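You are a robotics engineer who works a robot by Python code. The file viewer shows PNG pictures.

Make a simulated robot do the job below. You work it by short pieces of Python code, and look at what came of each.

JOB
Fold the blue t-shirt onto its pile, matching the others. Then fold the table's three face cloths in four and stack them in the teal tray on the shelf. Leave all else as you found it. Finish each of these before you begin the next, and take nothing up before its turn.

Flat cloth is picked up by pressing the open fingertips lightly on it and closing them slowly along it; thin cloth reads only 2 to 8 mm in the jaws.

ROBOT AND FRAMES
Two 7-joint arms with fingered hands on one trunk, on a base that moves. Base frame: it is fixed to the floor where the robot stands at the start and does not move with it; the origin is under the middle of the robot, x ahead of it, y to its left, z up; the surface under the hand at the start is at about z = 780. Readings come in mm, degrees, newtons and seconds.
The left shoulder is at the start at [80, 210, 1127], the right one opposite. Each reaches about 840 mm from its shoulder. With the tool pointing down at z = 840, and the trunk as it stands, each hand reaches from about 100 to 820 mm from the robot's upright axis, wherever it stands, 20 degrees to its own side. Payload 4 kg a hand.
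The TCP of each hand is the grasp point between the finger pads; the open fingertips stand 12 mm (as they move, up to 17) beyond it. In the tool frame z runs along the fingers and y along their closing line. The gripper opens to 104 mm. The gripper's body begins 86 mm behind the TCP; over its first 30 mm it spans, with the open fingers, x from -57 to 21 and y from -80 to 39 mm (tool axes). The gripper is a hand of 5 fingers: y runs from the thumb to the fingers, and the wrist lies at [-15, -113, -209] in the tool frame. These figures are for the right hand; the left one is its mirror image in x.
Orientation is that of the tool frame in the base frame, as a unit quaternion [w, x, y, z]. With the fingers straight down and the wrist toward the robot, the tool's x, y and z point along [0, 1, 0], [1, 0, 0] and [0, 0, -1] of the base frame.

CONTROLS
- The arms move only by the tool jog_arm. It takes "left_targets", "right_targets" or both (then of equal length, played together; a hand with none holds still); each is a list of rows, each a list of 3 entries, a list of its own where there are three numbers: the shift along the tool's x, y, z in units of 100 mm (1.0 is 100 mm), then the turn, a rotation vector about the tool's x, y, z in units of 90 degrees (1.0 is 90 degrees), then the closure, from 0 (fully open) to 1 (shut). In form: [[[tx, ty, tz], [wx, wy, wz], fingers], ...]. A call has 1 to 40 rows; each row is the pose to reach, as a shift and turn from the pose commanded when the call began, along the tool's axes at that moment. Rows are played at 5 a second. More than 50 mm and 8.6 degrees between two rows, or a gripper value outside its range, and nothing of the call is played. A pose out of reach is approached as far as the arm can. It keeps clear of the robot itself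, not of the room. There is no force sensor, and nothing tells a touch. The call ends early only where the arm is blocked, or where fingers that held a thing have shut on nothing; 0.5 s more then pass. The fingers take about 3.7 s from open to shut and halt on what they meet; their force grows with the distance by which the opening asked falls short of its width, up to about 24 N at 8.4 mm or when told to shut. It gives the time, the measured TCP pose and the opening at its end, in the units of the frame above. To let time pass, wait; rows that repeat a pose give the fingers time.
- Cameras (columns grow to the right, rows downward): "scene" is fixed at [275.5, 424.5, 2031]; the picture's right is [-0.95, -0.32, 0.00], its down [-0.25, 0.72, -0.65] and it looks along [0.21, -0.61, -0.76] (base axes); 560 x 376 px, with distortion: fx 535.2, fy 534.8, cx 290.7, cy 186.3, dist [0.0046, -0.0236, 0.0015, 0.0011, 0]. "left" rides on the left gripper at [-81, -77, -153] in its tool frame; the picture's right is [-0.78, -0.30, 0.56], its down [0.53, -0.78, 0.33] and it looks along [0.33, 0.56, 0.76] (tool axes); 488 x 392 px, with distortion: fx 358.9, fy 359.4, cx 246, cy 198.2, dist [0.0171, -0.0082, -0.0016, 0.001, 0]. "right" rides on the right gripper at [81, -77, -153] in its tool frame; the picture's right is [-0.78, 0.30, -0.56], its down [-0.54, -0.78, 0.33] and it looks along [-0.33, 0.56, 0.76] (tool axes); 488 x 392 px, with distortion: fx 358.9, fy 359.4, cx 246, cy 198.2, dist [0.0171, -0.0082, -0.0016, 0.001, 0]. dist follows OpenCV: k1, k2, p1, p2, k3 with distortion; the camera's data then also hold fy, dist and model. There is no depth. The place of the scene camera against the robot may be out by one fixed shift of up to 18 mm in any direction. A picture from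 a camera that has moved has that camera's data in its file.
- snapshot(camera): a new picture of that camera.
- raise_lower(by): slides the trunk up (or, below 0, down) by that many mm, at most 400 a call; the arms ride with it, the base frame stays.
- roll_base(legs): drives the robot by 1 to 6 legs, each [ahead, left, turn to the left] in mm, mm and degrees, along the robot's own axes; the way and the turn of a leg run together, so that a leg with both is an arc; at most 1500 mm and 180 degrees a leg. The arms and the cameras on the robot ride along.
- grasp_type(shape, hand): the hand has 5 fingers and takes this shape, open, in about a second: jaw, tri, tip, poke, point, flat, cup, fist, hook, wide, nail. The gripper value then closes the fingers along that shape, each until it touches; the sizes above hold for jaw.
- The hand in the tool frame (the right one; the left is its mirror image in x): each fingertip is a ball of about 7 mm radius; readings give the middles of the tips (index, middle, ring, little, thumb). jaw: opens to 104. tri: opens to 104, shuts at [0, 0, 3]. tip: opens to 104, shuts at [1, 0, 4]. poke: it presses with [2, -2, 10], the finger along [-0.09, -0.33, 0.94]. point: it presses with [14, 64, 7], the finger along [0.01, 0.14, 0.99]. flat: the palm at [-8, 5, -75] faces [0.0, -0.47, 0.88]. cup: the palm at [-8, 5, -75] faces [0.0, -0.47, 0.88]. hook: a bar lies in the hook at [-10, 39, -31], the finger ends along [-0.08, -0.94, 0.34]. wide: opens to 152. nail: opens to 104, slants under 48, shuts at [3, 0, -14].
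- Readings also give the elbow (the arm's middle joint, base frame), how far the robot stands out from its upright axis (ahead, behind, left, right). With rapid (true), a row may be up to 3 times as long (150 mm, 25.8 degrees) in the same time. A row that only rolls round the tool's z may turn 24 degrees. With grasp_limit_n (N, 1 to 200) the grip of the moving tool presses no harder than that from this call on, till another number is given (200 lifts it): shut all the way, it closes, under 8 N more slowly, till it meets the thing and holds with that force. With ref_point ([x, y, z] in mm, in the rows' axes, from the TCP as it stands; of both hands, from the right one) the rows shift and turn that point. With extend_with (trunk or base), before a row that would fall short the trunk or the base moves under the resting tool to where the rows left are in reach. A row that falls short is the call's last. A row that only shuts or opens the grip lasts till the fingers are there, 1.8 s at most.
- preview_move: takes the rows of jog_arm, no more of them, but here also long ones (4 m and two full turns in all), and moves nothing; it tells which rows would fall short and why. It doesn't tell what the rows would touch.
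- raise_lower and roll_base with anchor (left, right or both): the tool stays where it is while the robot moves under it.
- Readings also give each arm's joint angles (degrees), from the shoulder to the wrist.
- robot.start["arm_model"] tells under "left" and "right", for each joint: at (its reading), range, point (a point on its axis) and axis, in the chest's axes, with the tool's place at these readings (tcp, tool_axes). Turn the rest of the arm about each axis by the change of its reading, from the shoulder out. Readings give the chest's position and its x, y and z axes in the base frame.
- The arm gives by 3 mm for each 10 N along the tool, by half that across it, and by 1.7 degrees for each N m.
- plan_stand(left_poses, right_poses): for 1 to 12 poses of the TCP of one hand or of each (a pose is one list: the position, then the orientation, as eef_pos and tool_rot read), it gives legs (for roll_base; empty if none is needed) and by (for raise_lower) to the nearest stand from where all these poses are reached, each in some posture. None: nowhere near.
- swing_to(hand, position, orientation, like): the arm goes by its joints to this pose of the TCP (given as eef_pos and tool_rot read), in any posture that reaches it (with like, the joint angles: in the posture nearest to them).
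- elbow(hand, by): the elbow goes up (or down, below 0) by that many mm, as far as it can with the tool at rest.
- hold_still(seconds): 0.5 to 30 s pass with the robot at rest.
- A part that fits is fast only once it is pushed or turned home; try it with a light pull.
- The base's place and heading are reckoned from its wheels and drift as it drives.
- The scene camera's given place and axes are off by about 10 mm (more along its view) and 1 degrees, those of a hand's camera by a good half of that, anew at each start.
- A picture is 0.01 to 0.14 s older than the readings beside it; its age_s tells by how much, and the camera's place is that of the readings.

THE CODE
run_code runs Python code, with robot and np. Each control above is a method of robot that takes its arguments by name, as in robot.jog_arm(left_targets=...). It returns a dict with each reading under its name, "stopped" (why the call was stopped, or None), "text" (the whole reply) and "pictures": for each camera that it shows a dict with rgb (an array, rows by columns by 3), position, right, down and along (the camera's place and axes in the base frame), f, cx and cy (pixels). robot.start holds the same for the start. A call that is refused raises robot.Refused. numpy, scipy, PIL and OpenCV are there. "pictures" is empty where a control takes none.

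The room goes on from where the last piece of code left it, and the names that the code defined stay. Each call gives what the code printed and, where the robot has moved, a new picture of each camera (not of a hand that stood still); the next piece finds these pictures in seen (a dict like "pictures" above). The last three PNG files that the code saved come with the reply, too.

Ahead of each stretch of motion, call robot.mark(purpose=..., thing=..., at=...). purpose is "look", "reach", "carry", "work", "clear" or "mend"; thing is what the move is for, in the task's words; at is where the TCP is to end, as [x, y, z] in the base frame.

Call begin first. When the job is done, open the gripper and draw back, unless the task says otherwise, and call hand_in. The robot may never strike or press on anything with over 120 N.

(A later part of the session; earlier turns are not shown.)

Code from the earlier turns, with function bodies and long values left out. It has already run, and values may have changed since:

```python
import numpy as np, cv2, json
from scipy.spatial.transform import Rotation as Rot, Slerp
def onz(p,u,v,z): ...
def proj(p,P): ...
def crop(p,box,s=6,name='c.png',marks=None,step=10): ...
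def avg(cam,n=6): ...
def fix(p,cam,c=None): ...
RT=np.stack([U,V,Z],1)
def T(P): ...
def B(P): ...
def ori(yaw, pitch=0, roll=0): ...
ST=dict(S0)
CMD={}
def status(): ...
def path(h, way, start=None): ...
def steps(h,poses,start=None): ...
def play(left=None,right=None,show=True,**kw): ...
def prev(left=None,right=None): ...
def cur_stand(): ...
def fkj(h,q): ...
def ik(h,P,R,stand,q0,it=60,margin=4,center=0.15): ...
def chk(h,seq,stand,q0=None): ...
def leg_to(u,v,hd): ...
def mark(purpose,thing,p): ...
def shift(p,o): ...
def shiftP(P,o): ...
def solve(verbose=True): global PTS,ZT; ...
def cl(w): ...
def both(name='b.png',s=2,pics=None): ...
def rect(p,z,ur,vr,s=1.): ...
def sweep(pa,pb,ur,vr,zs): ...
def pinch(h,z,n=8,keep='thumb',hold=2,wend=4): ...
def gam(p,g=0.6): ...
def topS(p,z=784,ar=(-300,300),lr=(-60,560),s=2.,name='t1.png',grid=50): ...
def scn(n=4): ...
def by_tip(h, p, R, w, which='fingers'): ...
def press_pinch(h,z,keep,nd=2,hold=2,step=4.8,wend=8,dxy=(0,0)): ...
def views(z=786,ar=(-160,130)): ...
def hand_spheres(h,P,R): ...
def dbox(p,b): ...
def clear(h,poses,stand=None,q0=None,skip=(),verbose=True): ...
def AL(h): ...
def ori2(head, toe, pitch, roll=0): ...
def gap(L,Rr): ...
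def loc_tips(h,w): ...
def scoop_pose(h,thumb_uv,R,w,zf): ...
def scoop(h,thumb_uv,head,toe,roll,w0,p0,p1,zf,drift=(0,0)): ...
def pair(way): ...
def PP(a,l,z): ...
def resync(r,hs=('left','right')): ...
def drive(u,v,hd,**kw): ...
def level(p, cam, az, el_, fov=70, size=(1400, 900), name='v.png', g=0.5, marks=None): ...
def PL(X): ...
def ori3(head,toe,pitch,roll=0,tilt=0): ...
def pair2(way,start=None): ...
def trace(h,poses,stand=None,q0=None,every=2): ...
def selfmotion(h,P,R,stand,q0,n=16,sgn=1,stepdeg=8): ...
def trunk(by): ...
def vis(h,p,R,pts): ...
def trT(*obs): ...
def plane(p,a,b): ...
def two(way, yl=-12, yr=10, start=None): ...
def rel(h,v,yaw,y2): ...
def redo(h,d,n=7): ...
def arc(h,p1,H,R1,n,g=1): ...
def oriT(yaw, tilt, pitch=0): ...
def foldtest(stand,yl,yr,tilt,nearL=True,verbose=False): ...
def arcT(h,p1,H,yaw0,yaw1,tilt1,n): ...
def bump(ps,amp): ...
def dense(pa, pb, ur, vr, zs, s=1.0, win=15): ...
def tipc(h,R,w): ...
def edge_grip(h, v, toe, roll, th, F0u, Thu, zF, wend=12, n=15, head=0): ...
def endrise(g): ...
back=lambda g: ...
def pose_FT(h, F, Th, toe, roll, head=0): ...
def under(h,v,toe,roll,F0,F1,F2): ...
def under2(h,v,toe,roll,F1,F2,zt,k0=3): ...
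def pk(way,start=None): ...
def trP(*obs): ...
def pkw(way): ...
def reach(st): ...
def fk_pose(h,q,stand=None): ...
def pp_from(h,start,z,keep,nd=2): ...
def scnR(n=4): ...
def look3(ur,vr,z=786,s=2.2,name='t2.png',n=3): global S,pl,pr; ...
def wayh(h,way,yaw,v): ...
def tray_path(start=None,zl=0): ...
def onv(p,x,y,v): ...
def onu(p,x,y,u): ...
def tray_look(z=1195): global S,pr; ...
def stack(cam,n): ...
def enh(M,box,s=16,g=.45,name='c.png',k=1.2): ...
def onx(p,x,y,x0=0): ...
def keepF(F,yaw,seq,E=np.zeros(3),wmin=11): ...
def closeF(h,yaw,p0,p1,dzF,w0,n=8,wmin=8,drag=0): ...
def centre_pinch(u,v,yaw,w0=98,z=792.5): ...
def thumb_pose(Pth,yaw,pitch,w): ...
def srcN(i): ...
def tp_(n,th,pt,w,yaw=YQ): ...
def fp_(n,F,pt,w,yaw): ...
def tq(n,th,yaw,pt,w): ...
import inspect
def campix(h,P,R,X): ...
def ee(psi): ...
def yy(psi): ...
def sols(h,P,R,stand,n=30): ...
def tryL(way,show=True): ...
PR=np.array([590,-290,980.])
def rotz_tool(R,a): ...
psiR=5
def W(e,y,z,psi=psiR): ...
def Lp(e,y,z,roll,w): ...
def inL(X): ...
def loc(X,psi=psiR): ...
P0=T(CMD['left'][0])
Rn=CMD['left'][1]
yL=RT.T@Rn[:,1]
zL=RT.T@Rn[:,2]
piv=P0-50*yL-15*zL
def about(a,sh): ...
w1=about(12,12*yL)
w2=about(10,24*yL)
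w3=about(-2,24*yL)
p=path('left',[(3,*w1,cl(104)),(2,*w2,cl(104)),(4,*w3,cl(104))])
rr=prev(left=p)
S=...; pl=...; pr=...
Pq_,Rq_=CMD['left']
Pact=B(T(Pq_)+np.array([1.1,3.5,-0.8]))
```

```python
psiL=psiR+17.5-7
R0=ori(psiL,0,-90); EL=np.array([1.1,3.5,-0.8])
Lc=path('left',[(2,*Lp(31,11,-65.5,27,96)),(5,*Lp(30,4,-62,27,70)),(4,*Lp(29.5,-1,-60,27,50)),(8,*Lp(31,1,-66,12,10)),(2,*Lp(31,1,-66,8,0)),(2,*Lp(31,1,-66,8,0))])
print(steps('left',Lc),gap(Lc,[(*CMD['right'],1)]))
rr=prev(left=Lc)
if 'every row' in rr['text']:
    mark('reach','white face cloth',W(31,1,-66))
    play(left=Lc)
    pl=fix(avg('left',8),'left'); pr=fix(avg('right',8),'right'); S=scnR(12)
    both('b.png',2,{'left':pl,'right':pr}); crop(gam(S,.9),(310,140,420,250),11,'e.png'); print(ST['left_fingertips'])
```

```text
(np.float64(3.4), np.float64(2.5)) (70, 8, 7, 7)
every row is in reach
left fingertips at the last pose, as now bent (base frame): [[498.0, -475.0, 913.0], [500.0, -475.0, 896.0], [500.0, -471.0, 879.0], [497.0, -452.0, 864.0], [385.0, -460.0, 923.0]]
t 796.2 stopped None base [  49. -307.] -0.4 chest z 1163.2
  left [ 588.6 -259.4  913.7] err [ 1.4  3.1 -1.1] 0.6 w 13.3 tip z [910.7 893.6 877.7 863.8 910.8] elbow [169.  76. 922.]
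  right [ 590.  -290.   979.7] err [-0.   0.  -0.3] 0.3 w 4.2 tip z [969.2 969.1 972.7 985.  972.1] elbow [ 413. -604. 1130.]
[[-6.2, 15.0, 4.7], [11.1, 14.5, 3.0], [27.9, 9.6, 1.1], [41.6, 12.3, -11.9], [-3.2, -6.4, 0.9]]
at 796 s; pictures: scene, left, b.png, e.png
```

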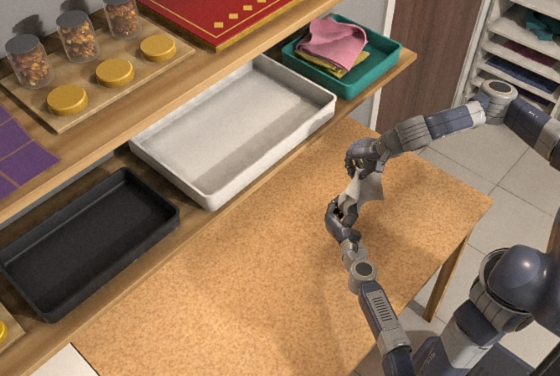

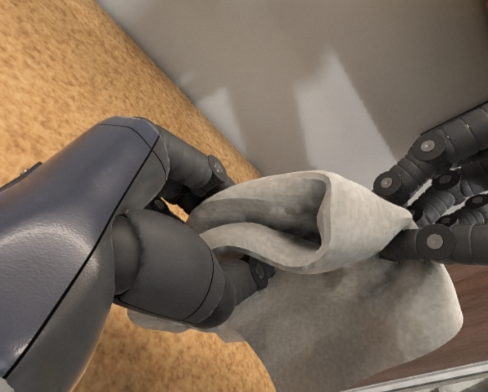

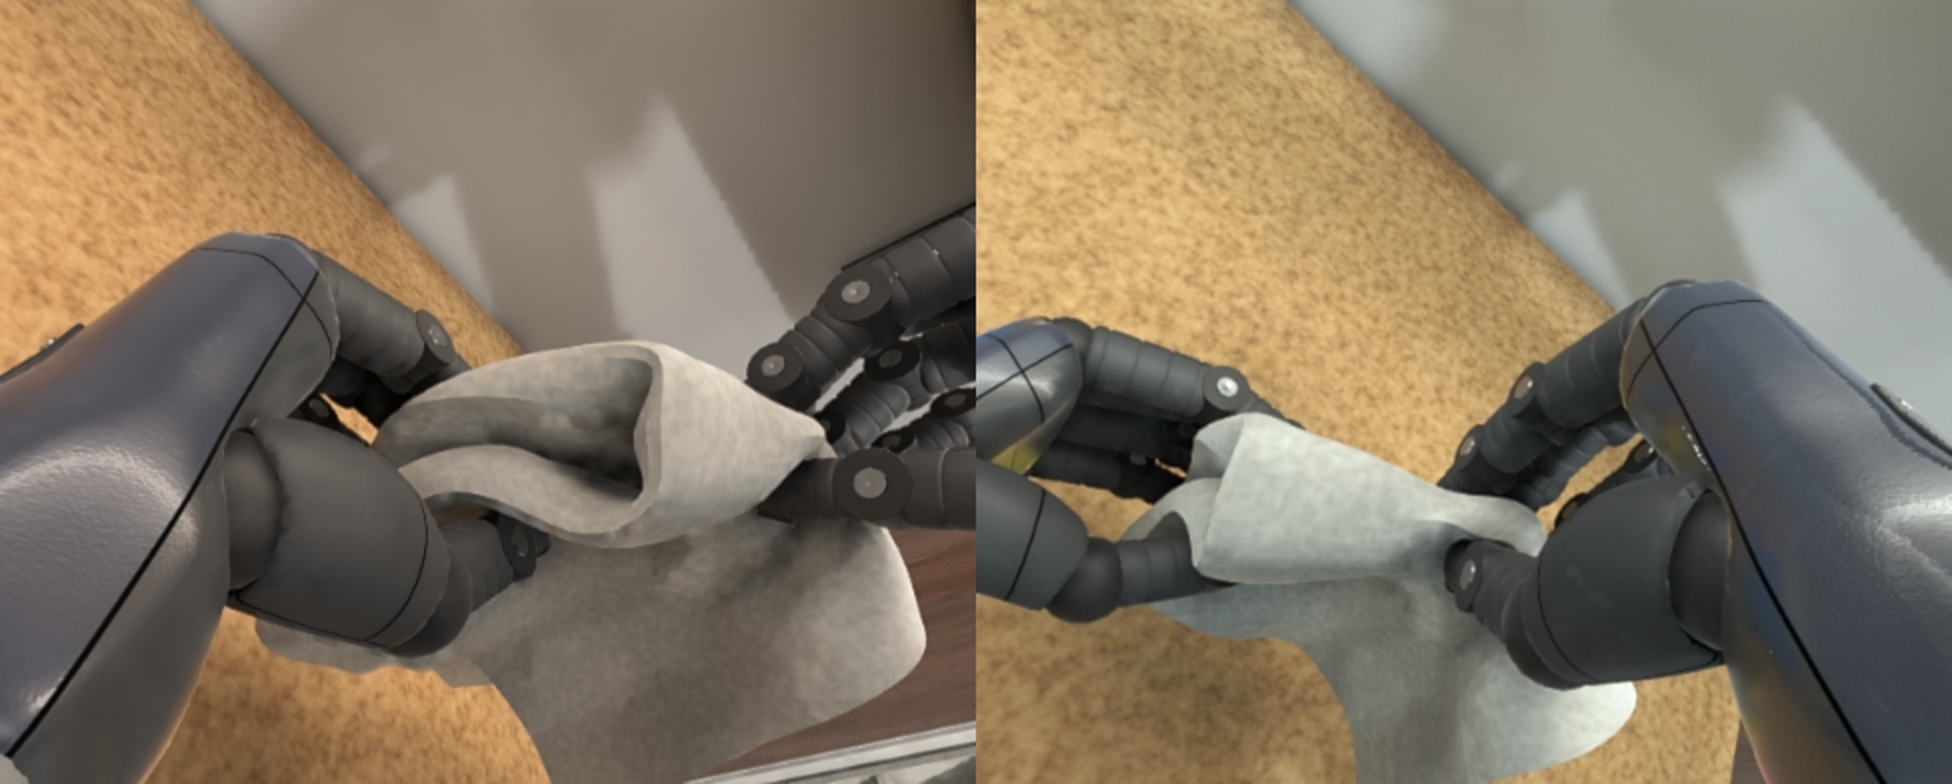

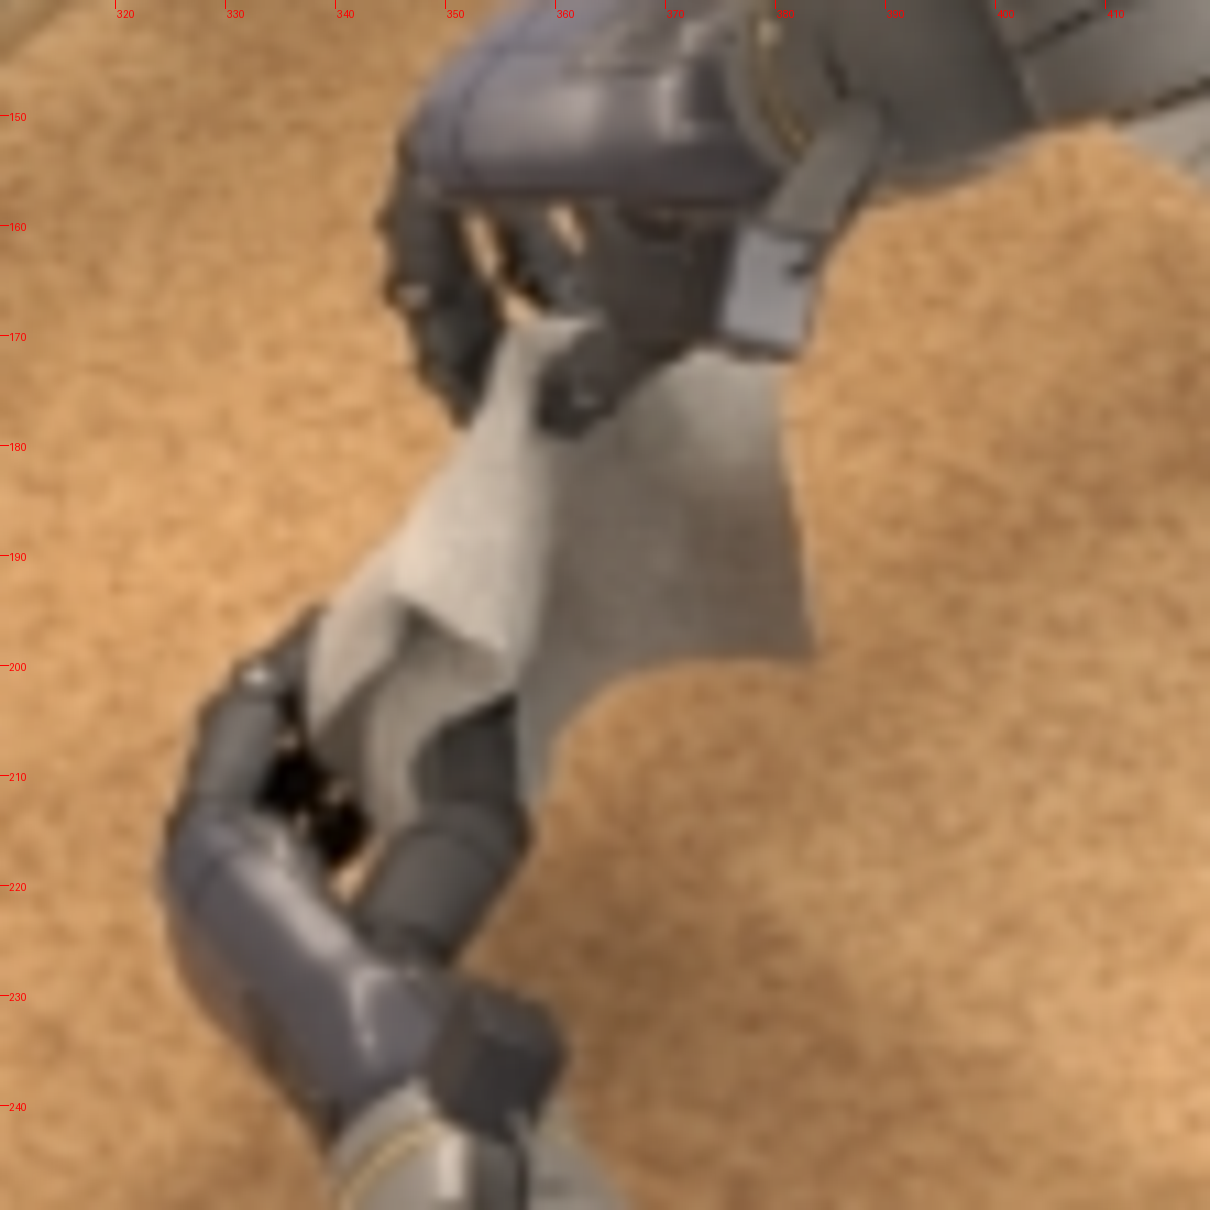

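```python
PLt=T(CMD['left'][0]); RLt=RT.T@CMD['left'][1]; PRt=T(CMD['right'][0]); RRt=RT.T@CMD['right'][1]
ax=yy(10)
Lr=[];Rr=[]
for i in range(1,10):
    s_=i/9; s_=s_*s_*(3-2*s_)*0.5+s_*0.5
    Q=Rot.from_rotvec(ax*np.radians(50*s_)).as_matrix(); sh=np.array([-40,0,70])*s_
    Lr.append((B(PLt+sh),RT@Q@RLt,1)); Rr.append((B(PLt+sh+Q@(PRt-PLt)),RT@Q@RRt,1))
print((RT.T@Lr[-1][1][:,2]).round(2),(RT.T@Rr[-1][1][:,2]).round(2),T(Rr[-1][0]).round())
P1=T(Rr[-1][0]); R1=Rr[-1][1]; z1=RT.T@R1[:,2]
Ro=path('right',[(5,P1-4*z1,R1,cl(48)),(3,P1-45*z1,R1,cl(66)),(8,[520,-430,1085],ori(12,14,18),cl(62))],start=Rr[-1])
Lo=path('left',[(6,T(Lr[-1][0]),Lr[-1][1],1),(10,[530,-235,1000],ori(8,0),1)],start=Lr[-1])
L=Lr+Lo; R_=Rr+Ro
print(steps('left',L),steps('right',R_),gap(L,R_)); clear('left',L); clear('right',R_)
rr=prev(L,R_)
```

```text
[ 0.21 -0.61 -0.76] [-0.13  0.75 -0.64] [ 557. -329. 1006.]
(np.float64(11.2), np.float64(6.9)) (np.float64(16.7), np.float64(6.9)) (77, 24, 10, 7)
left ik err 412.5 {} q [ 29. 100. -87. 108.  63. -89.  88.]
right ik err 0.0 {'shelf': (29, 18, 4)} q [ 58.  82. -64. 120.  67. -72.  56.]
every row is in reach
left fingertips at the last pose, as now bent (base frame): [[415.0, -427.0, 996.0], [418.0, -410.0, 996.0], [418.0, -393.0, 998.0], [424.0, -380.0, 1011.0], [394.0, -419.0, 998.0]]
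right fingertips at the last pose, as now bent (base frame): [[328.0, -594.0, 1086.0], [327.0, -609.0, 1081.0], [316.0, -624.0, 1078.0], [312.0, -640.0, 1085.0], [310.0, -600.0, 1082.0]]
at 796 s; pictures: scene
```

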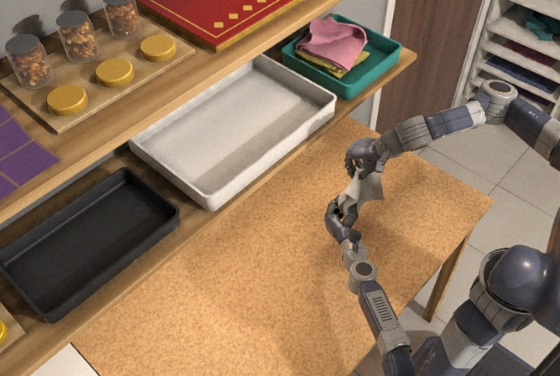

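```python
mark('mend','white face cloth',[530,-235,1000])
play(L,R_)
pl=fix(avg('left',8),'left'); pr=fix(avg('right',8),'right'); S=scnR(12)
both('b.png',2,{'left':pl,'right':pr}); crop(gam(S,.9),(310,150,430,270),10,'e.png'); print(ST['left_fingertips'],ST['left_joint angles'])
```

```text
t 804.1 stopped None base [  49. -307.] -0.4 chest z 1163.9
  left [ 530.9 -231.5  999.8] err [ 0.9  3.5 -0.2] 0.6 w 9.8 tip z [ 987.8  988.7  992.5 1004.6  992.8] elbow [ 385.   49. 1108.]
  right [ 520.1 -430.3 1085.3] err [ 0.1 -0.3  0.3] 0.2 w 62.2 tip z [1085.3 1080.  1078.5 1084.5 1065.6] elbow [ 279. -766. 1090.]
[[-7.8, 15.4, 5.1], [10.6, 13.0, 4.1], [28.2, 8.8, 0.3], [41.7, 9.4, -11.9], [-5.3, -5.9, 0.0]] [26.9, 80.4, -72.5, 109.0, 47.4, -104.5, 77.2]
at 804 s; pictures: scene, right, left, b.png, e.png
```

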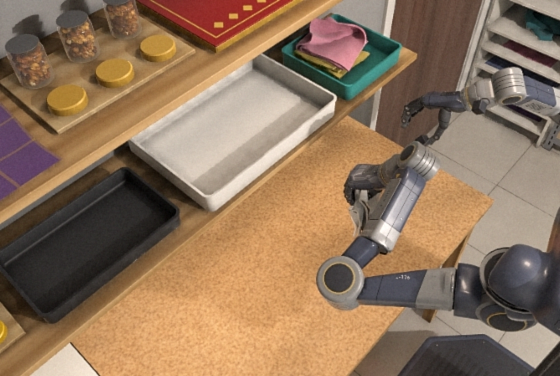

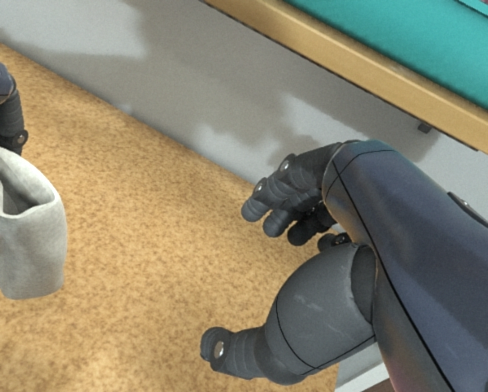

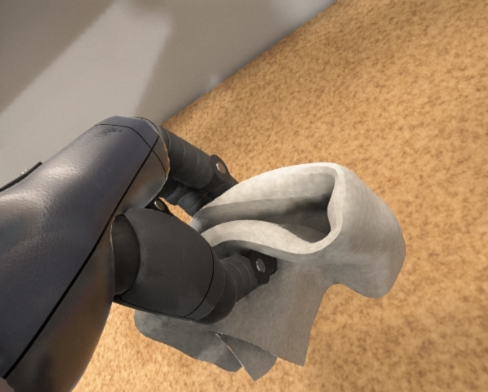

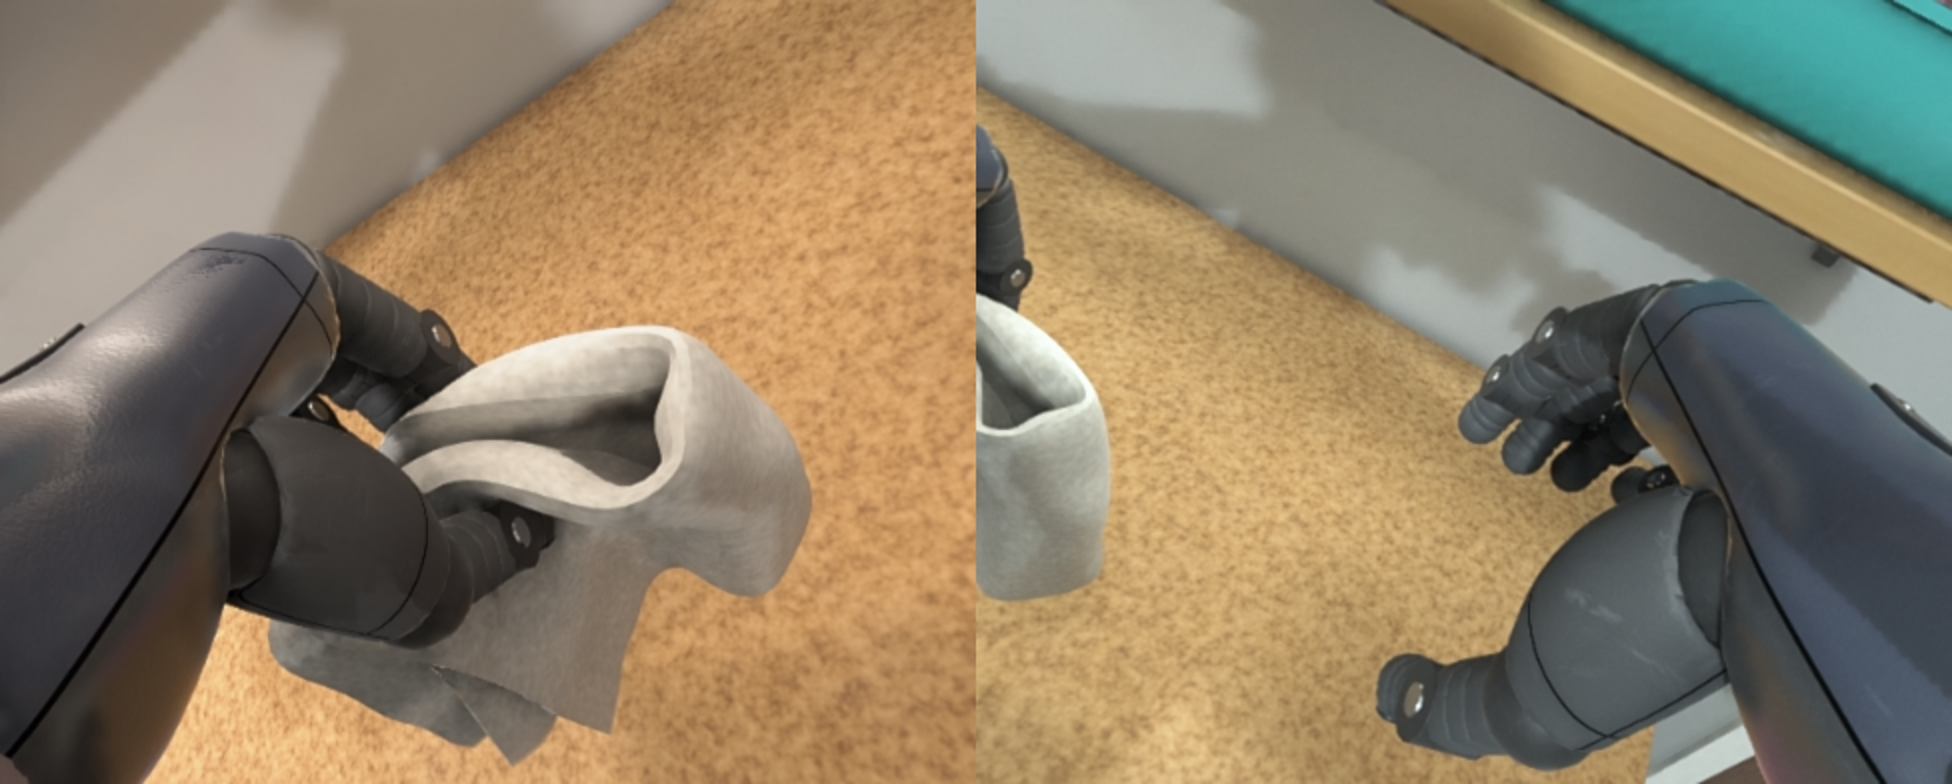

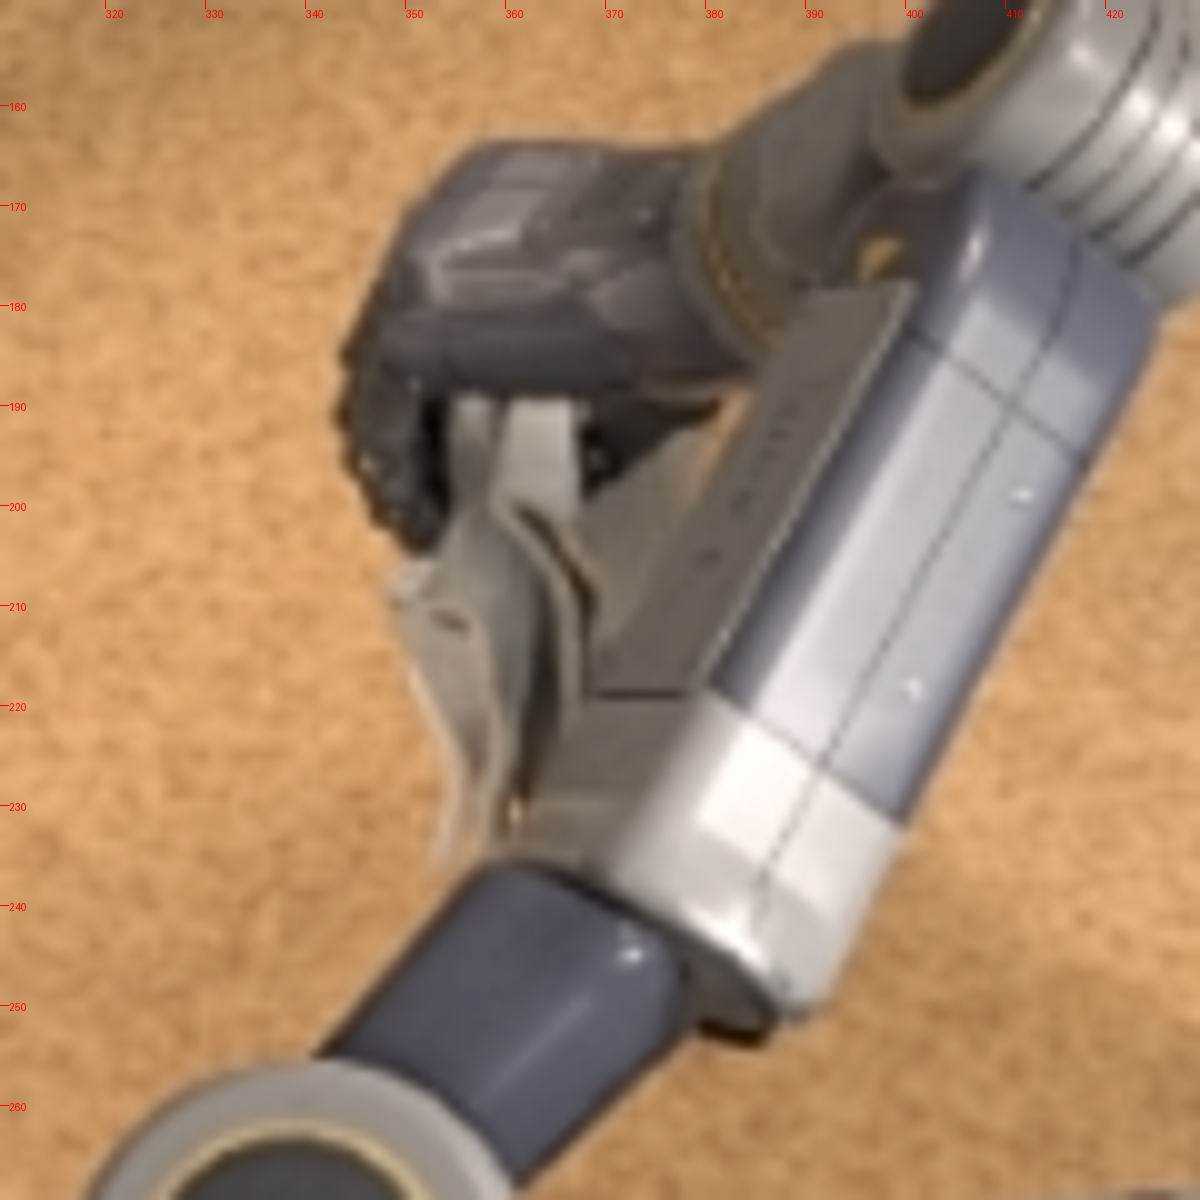

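```python
p=path('right',[(6,[530,-452,1240],ori(4,22,6),cl(58)),(4,[600,-450,1315],ori(0,30),cl(56)),(4,[715,-440,1318],ori(0,31),cl(56))])
Lst=[(*CMD['left'],1)]
print(steps('right',p),gap(Lst,p)); clear('right',p)
rr=prev(right=p)
if 'every row' in rr['text'] and gap(Lst,p)[0]>20:
    mark('mend','pink face cloth',[715,-440,1318])
    play(right=p); tray_look(1240); S=scnR(24)
    crop(gam(S,.6),(285,0,395,90),13,'c.png'); crop(gam(pr,.6),(20,110,340,392),5,'d.png',step=20)
```

```text
(np.float64(38.3), np.float64(2.9)) (71, 1, 10, 7)
right ik err 0.1 {'shelf': (56, 0, 2), 'upper': (29, 12, 6)} q [ 18. 102. -42.  68.  36. -85.  32.]
every row is in reach
right fingertips at the last pose, as now bent (base frame): [[526.0, -688.0, 1334.0], [520.0, -704.0, 1334.0], [513.0, -718.0, 1338.0], [501.0, -730.0, 1347.0], [463.0, -668.0, 1296.0]]
t 807.8 stopped None base [  49. -307.] -0.4 chest z 1163.1
  left [ 530.5 -231.5  999.4] err [ 0.5  3.5 -0.6] 0.6 w 9.8 tip z [ 987.4  988.3  992.  1004.1  992.4] elbow [ 385.   49. 1107.]
  right [ 715.6 -439.7 1318. ] err [0.6 0.3 0. ] 0.1 w 56.5 tip z [1325.6 1326.2 1329.4 1336.8 1289.4] elbow [ 391. -642. 1236.]
at 808 s; pictures: scene, right, t2.png, c.png, d.png
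```

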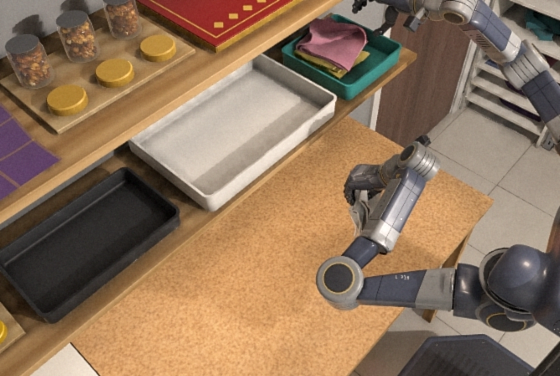

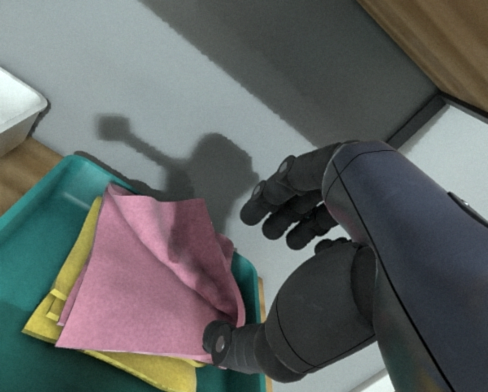

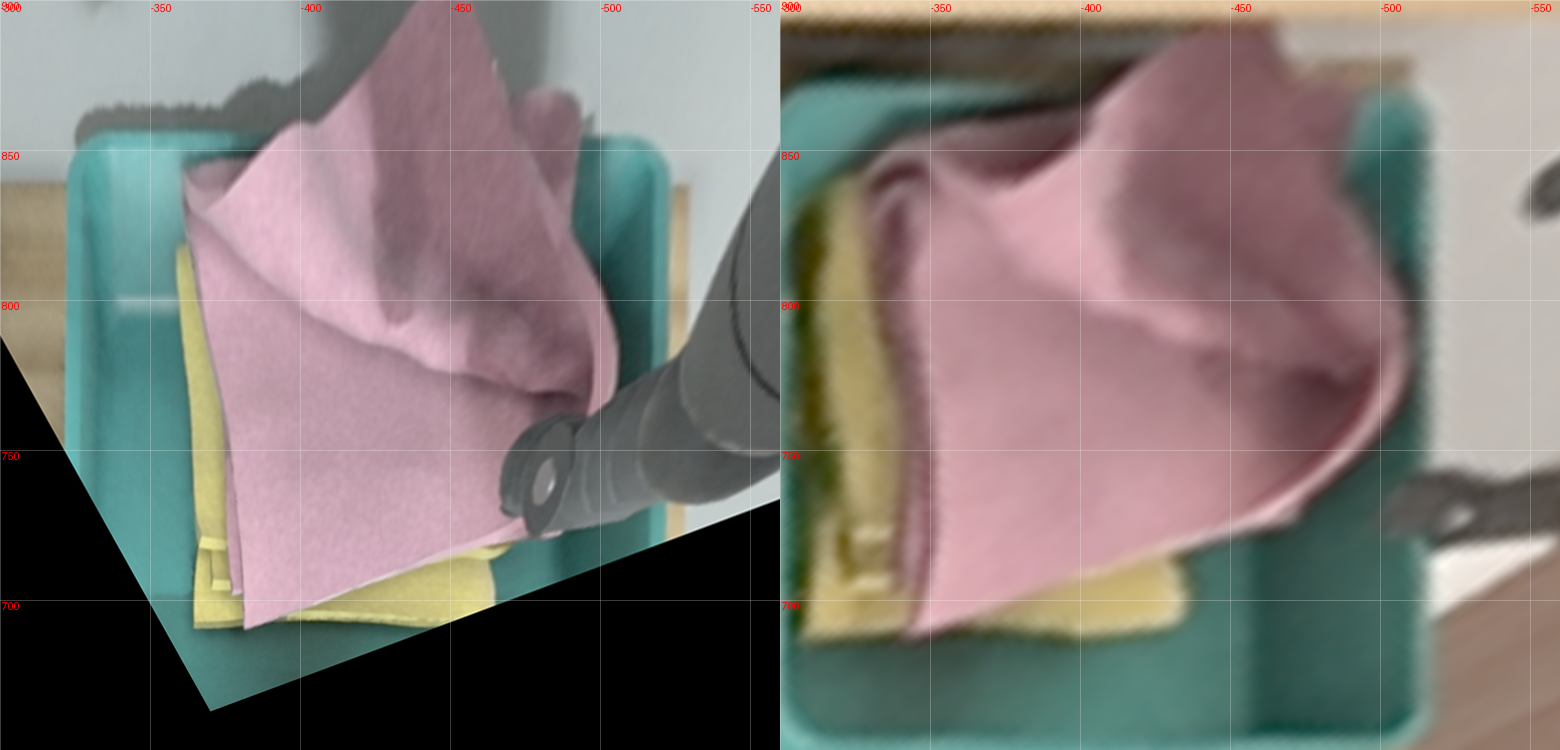

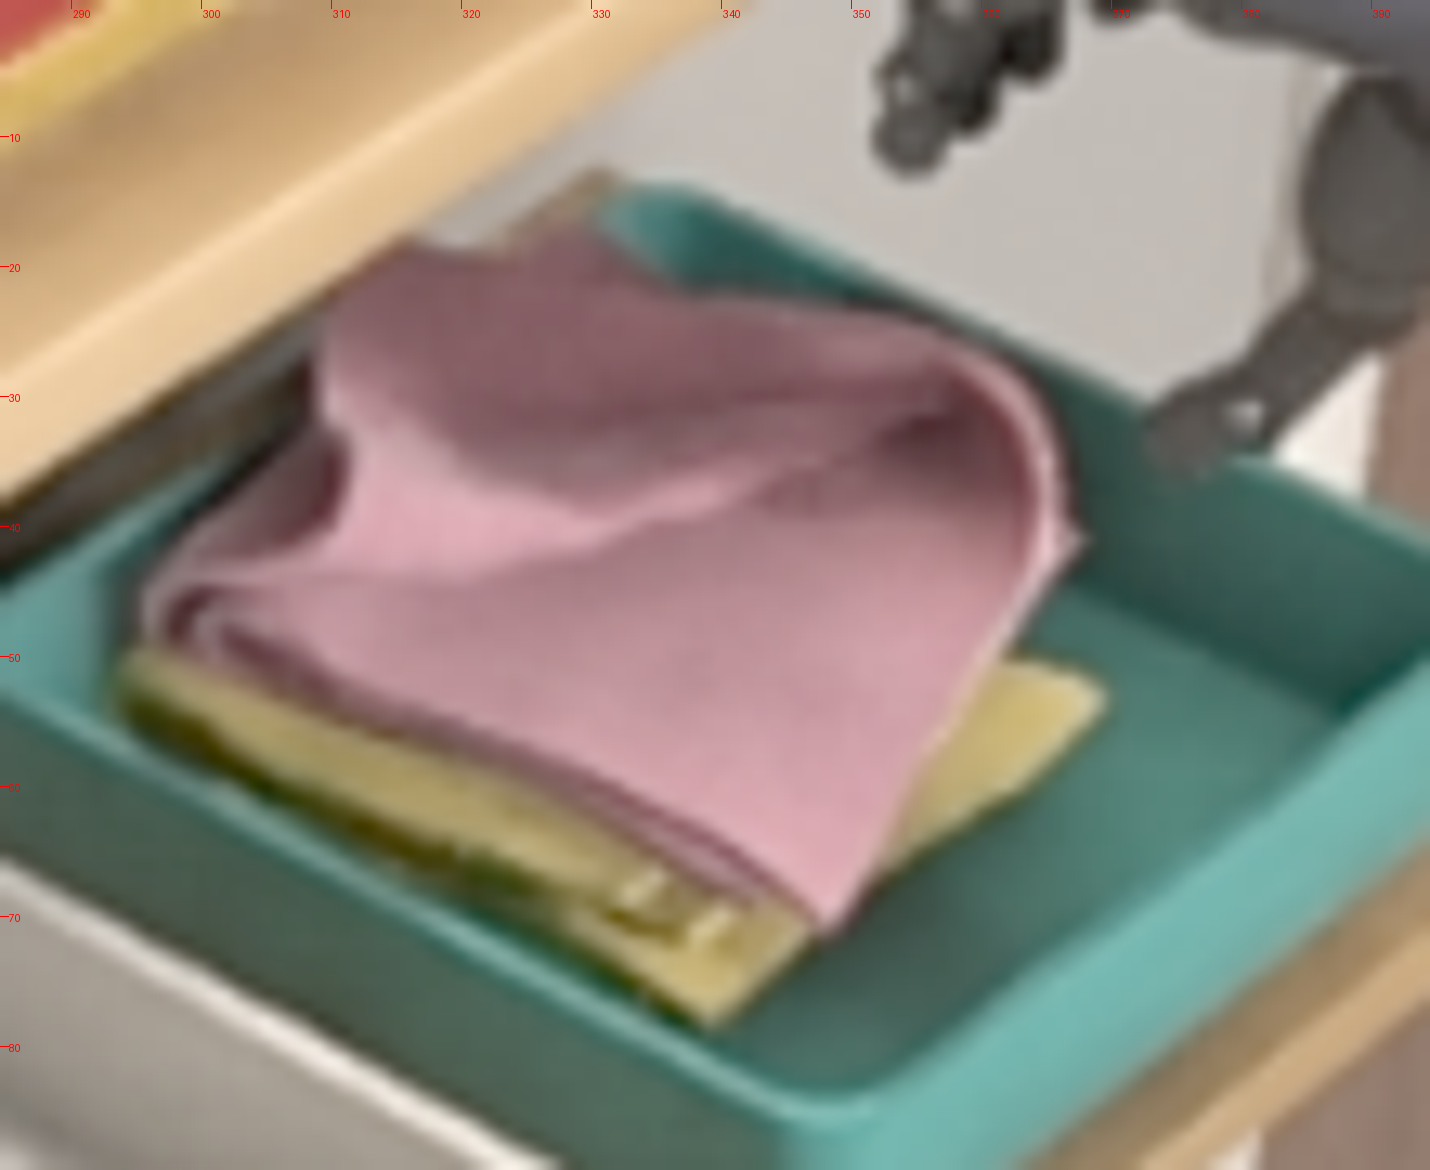

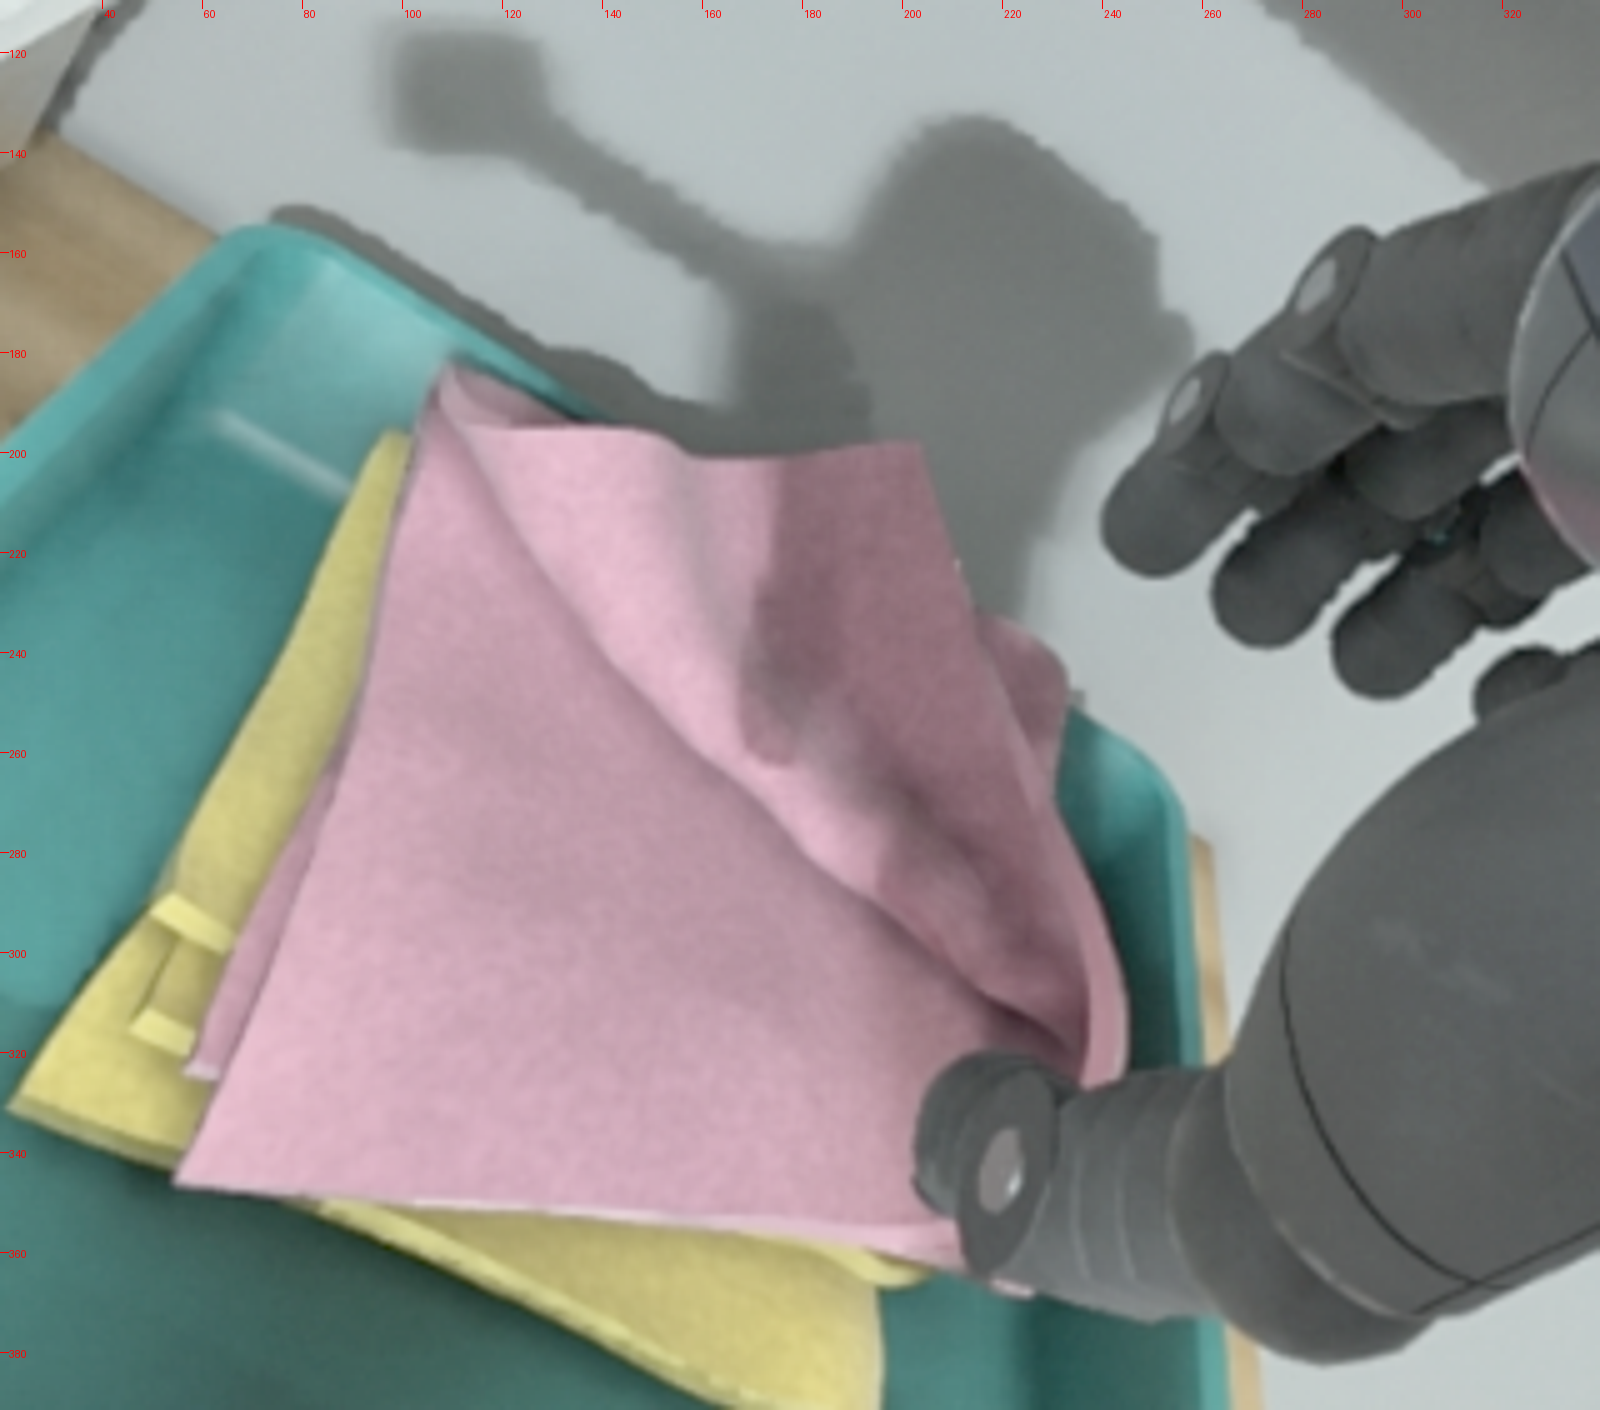

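```python
S=scnR(30); pr=fix(avg('right',10),'right')
for nm,a,b in [('corner',(314.5,17),(203,198)),('corner?',(312,16),(203,198)),('corner??',(310,15),(203,198)),('bump',(310,32),(150,196)),('edge',(308.5,27),(165,202)),('foldFL',(298.5,43.5),(109,186)),('NL ply2',(348.5,71),(54.5,346)),('FR',(328.5,16.5),(228,240)),('notch',(322.5,19),(214,231)),('rightbend',(358,26.5),(243,310)),('crease mid',(331,41),(172,270)),('tray FL',(287,49),(68,157))]:
    print(nm,trT((S,*a),(pr,*b)))
print([ (T(onu(pr,203,198,u)).round() if False else onu(pr,203,198,u), proj(S,B(onu(pr,203,198,u)))) for u in (860,875,890,905,920)])
crop(gam(S,.6),(295,5,345,50),26,'c.png')
```

```text
corner (array([ 878.7, -441.7, 1258.5]), array([0.5, 0.5]))
corner? (array([ 890.3, -445.3, 1253.7]), array([1.5, 1.5]))
corner?? (array([ 899.7, -448.3, 1250. ]), array([2.6, 2.6]))
bump (array([ 854.8, -396.9, 1244.6]), array([2.2, 2.2]))
edge (array([ 875.7, -415.5, 1238. ]), array([4.7, 4.7]))
foldFL (array([ 864.3, -363.4, 1224.2]), array([1.4, 1.4]))
NL ply2 (array([ 719. , -387.4, 1199.1]), array([0.1, 0.1]))
FR (array([ 869.7, -488.8, 1239.9]), array([1.7, 1.7]))
notch (array([ 877.7, -473.9, 1235.7]), array([2., 2.]))
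rightbend (array([ 782.8, -503.7, 1240.8]), array([0.6, 0.6]))
crease mid (array([ 826.5, -449.4, 1205.3]), array([0.3, 0.3]))
tray FL (array([ 866.1, -322.3, 1227.6]), array([2.3, 2.3]))
[(array([ 860., -436., 1267.]), array([[318.66631731,  17.90189778]])), (array([ 875., -441., 1260.]), array([[315.4039779 ,  17.33303702]])), (array([ 890., -445., 1252.]), array([[311.95144957,  17.27578675]])), (array([ 905., -449., 1245.]), array([[308.57580206,  16.88517349]])), (array([ 920., -453., 1237.]), array([[305.26210075,  16.83378241]]))]
at 808 s; pictures: c.png
```

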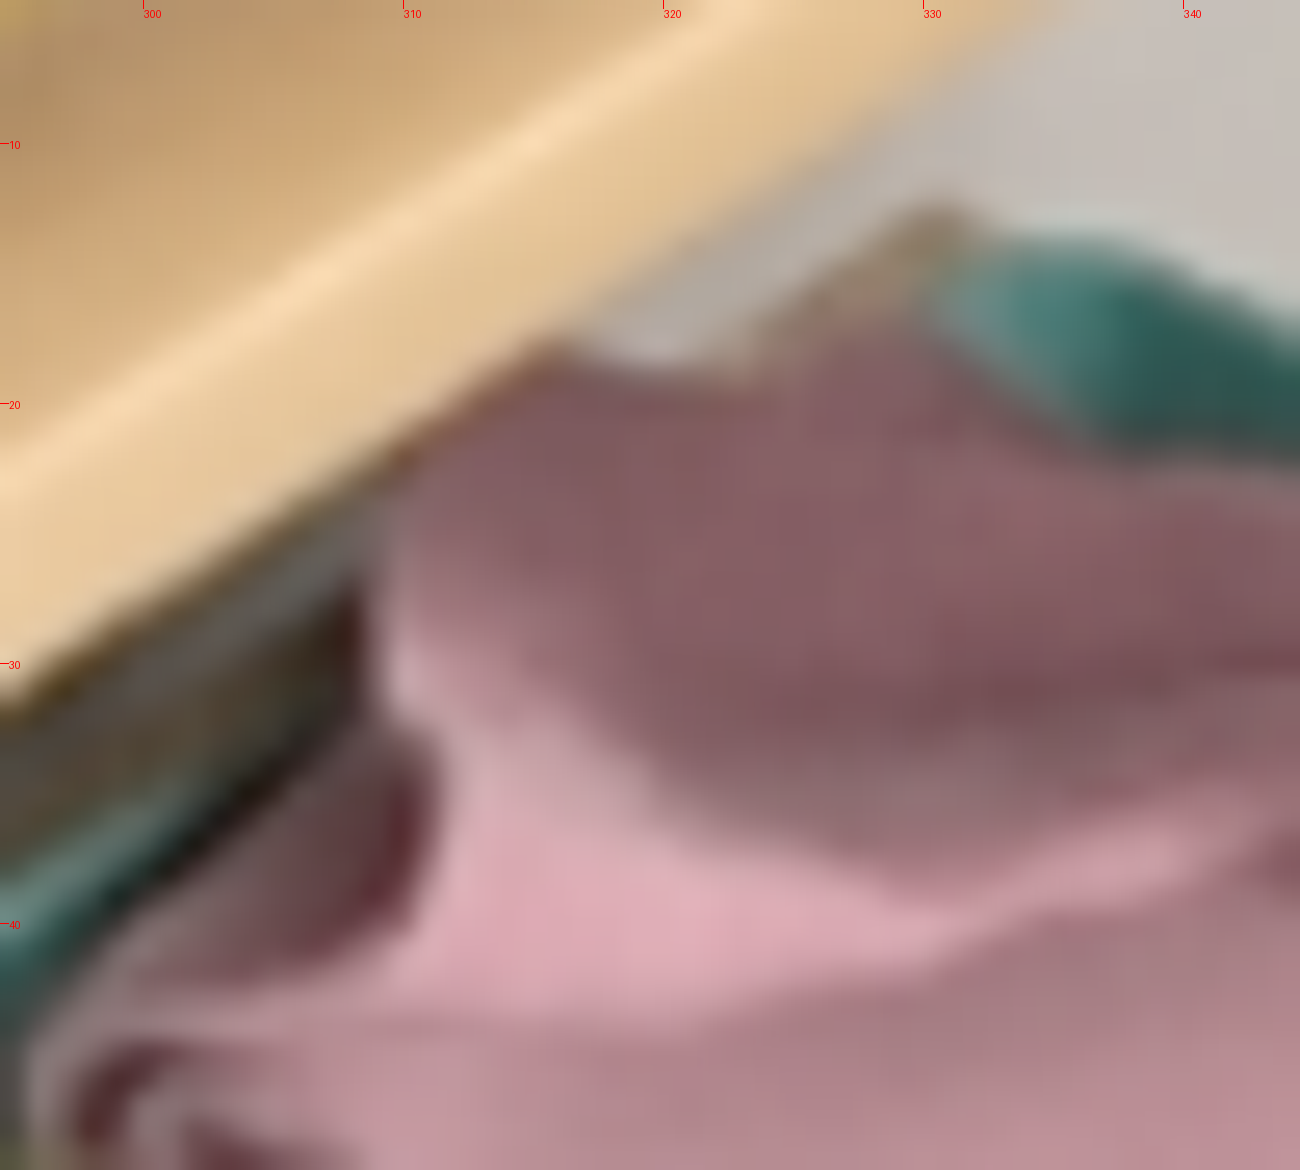

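```python
import types
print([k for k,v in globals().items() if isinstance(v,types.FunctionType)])
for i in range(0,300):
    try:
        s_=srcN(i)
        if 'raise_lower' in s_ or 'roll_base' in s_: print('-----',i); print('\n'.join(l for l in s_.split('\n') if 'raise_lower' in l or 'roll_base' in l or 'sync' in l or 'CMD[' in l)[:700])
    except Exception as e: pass
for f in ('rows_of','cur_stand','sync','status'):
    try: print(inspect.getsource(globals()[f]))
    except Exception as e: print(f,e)
st=cur_stand()
for dz in (100,160,220):
    s2=(st[0],st[1],st[2],st[3]+dz)
    for pt in (22,26,30):
        pth=path('right',[(6,[882,-447,1270],ori(0,34),1),(3,[882,-447,1240],ori(0,pt),1)])
        print(dz,pt,end=' '); clear('right',pth,s2)
print({k:v for k,v in ST.items() if 'out' in k or 'chest' in k or 'base' in k})
```

```text
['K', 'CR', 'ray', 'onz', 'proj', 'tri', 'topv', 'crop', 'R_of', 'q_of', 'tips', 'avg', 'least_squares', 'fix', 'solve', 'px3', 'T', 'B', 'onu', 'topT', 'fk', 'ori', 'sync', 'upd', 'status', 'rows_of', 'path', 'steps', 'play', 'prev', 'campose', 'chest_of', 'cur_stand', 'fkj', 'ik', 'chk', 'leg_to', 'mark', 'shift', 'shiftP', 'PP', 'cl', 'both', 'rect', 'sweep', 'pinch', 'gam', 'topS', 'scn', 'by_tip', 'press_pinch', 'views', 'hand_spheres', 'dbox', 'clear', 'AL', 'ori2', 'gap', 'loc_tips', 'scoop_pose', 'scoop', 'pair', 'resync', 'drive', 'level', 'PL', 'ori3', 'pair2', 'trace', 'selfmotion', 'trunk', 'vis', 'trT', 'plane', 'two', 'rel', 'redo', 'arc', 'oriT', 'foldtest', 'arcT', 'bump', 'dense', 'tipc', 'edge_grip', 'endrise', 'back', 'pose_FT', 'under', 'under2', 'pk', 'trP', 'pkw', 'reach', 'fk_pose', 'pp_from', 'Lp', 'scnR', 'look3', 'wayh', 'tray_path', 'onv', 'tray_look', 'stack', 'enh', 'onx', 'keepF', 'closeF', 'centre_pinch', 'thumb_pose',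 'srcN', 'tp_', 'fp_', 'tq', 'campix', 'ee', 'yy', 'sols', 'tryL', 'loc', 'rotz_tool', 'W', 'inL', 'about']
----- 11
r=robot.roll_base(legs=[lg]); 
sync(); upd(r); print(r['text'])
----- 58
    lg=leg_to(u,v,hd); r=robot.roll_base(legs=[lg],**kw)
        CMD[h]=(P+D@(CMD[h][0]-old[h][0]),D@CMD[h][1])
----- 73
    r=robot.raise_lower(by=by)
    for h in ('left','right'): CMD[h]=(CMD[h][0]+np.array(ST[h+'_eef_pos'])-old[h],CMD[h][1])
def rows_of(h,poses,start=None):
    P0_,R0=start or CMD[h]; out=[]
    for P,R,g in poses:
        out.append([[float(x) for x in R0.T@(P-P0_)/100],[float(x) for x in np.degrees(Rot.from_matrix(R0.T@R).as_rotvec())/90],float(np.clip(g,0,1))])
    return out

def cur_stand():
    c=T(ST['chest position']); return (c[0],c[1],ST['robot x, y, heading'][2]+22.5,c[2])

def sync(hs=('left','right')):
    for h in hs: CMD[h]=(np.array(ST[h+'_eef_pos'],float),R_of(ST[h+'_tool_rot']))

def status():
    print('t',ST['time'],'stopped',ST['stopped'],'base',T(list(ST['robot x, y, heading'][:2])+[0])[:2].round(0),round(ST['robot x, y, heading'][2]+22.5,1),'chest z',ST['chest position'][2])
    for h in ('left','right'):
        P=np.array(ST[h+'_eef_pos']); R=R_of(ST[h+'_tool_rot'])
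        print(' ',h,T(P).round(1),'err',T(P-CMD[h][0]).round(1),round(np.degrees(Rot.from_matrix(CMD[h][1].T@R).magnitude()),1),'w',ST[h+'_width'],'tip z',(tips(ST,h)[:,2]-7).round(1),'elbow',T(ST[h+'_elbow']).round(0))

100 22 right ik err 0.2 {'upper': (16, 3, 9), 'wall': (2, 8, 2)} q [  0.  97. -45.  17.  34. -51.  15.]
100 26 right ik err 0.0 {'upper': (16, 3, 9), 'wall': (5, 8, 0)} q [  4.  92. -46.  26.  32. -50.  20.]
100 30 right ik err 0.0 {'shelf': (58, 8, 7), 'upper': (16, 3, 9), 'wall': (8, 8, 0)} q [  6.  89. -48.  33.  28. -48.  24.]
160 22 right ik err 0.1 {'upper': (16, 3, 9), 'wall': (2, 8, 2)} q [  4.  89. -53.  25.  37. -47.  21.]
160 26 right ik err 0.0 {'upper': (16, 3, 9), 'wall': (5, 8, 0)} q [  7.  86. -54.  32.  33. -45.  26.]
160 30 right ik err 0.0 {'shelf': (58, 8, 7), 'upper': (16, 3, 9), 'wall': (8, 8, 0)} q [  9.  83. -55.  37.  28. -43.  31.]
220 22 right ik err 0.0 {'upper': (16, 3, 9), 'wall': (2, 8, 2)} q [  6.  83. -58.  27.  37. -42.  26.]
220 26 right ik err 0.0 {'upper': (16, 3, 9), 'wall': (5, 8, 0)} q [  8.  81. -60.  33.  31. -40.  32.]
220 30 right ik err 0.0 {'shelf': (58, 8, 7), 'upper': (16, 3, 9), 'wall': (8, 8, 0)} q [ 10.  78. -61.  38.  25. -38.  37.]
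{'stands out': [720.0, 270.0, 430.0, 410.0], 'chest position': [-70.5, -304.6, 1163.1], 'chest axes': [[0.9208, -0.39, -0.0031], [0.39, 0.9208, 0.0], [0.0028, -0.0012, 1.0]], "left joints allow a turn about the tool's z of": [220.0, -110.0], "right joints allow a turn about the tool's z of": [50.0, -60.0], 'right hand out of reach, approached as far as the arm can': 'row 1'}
at 808 s; pictures: none, as the robot has not moved
```

```python
print('shelf far-right corner',trT((S,331,12.8),(pr,261,278)))
print('junction',[T(onz(pr,*px,1175)).round() for px in ((30,137),(45,147),(60,156))])
st=cur_stand(); s2=(st[0],st[1],st[2],st[3]+140)
pth=path('right',[tq(7,[868,-443,1262],-8,35,24),tq(4,[871,-443,1238],-8,34,24),tq(3,[850,-436,1227],-8,30,30),tq(4,[817,-424,1224],-8,25,36)])
clear('right',pth,s2)
```

```text
shelf far-right corner (array([ 945.8, -597.3, 1170.6]), array([0.1, 0.1]))
junction [array([ 939., -272., 1175.]), array([ 938., -289., 1175.]), array([ 938., -306., 1175.])]
right ik err 0.0 {'shelf': (58, 14, 7), 'upper': (16, 3, 9), 'wall': (9, 10, 0)} q [  6.  82. -48.  47.  15. -63.  39.]
at 808 s; pictures: none, as the robot has not moved
```

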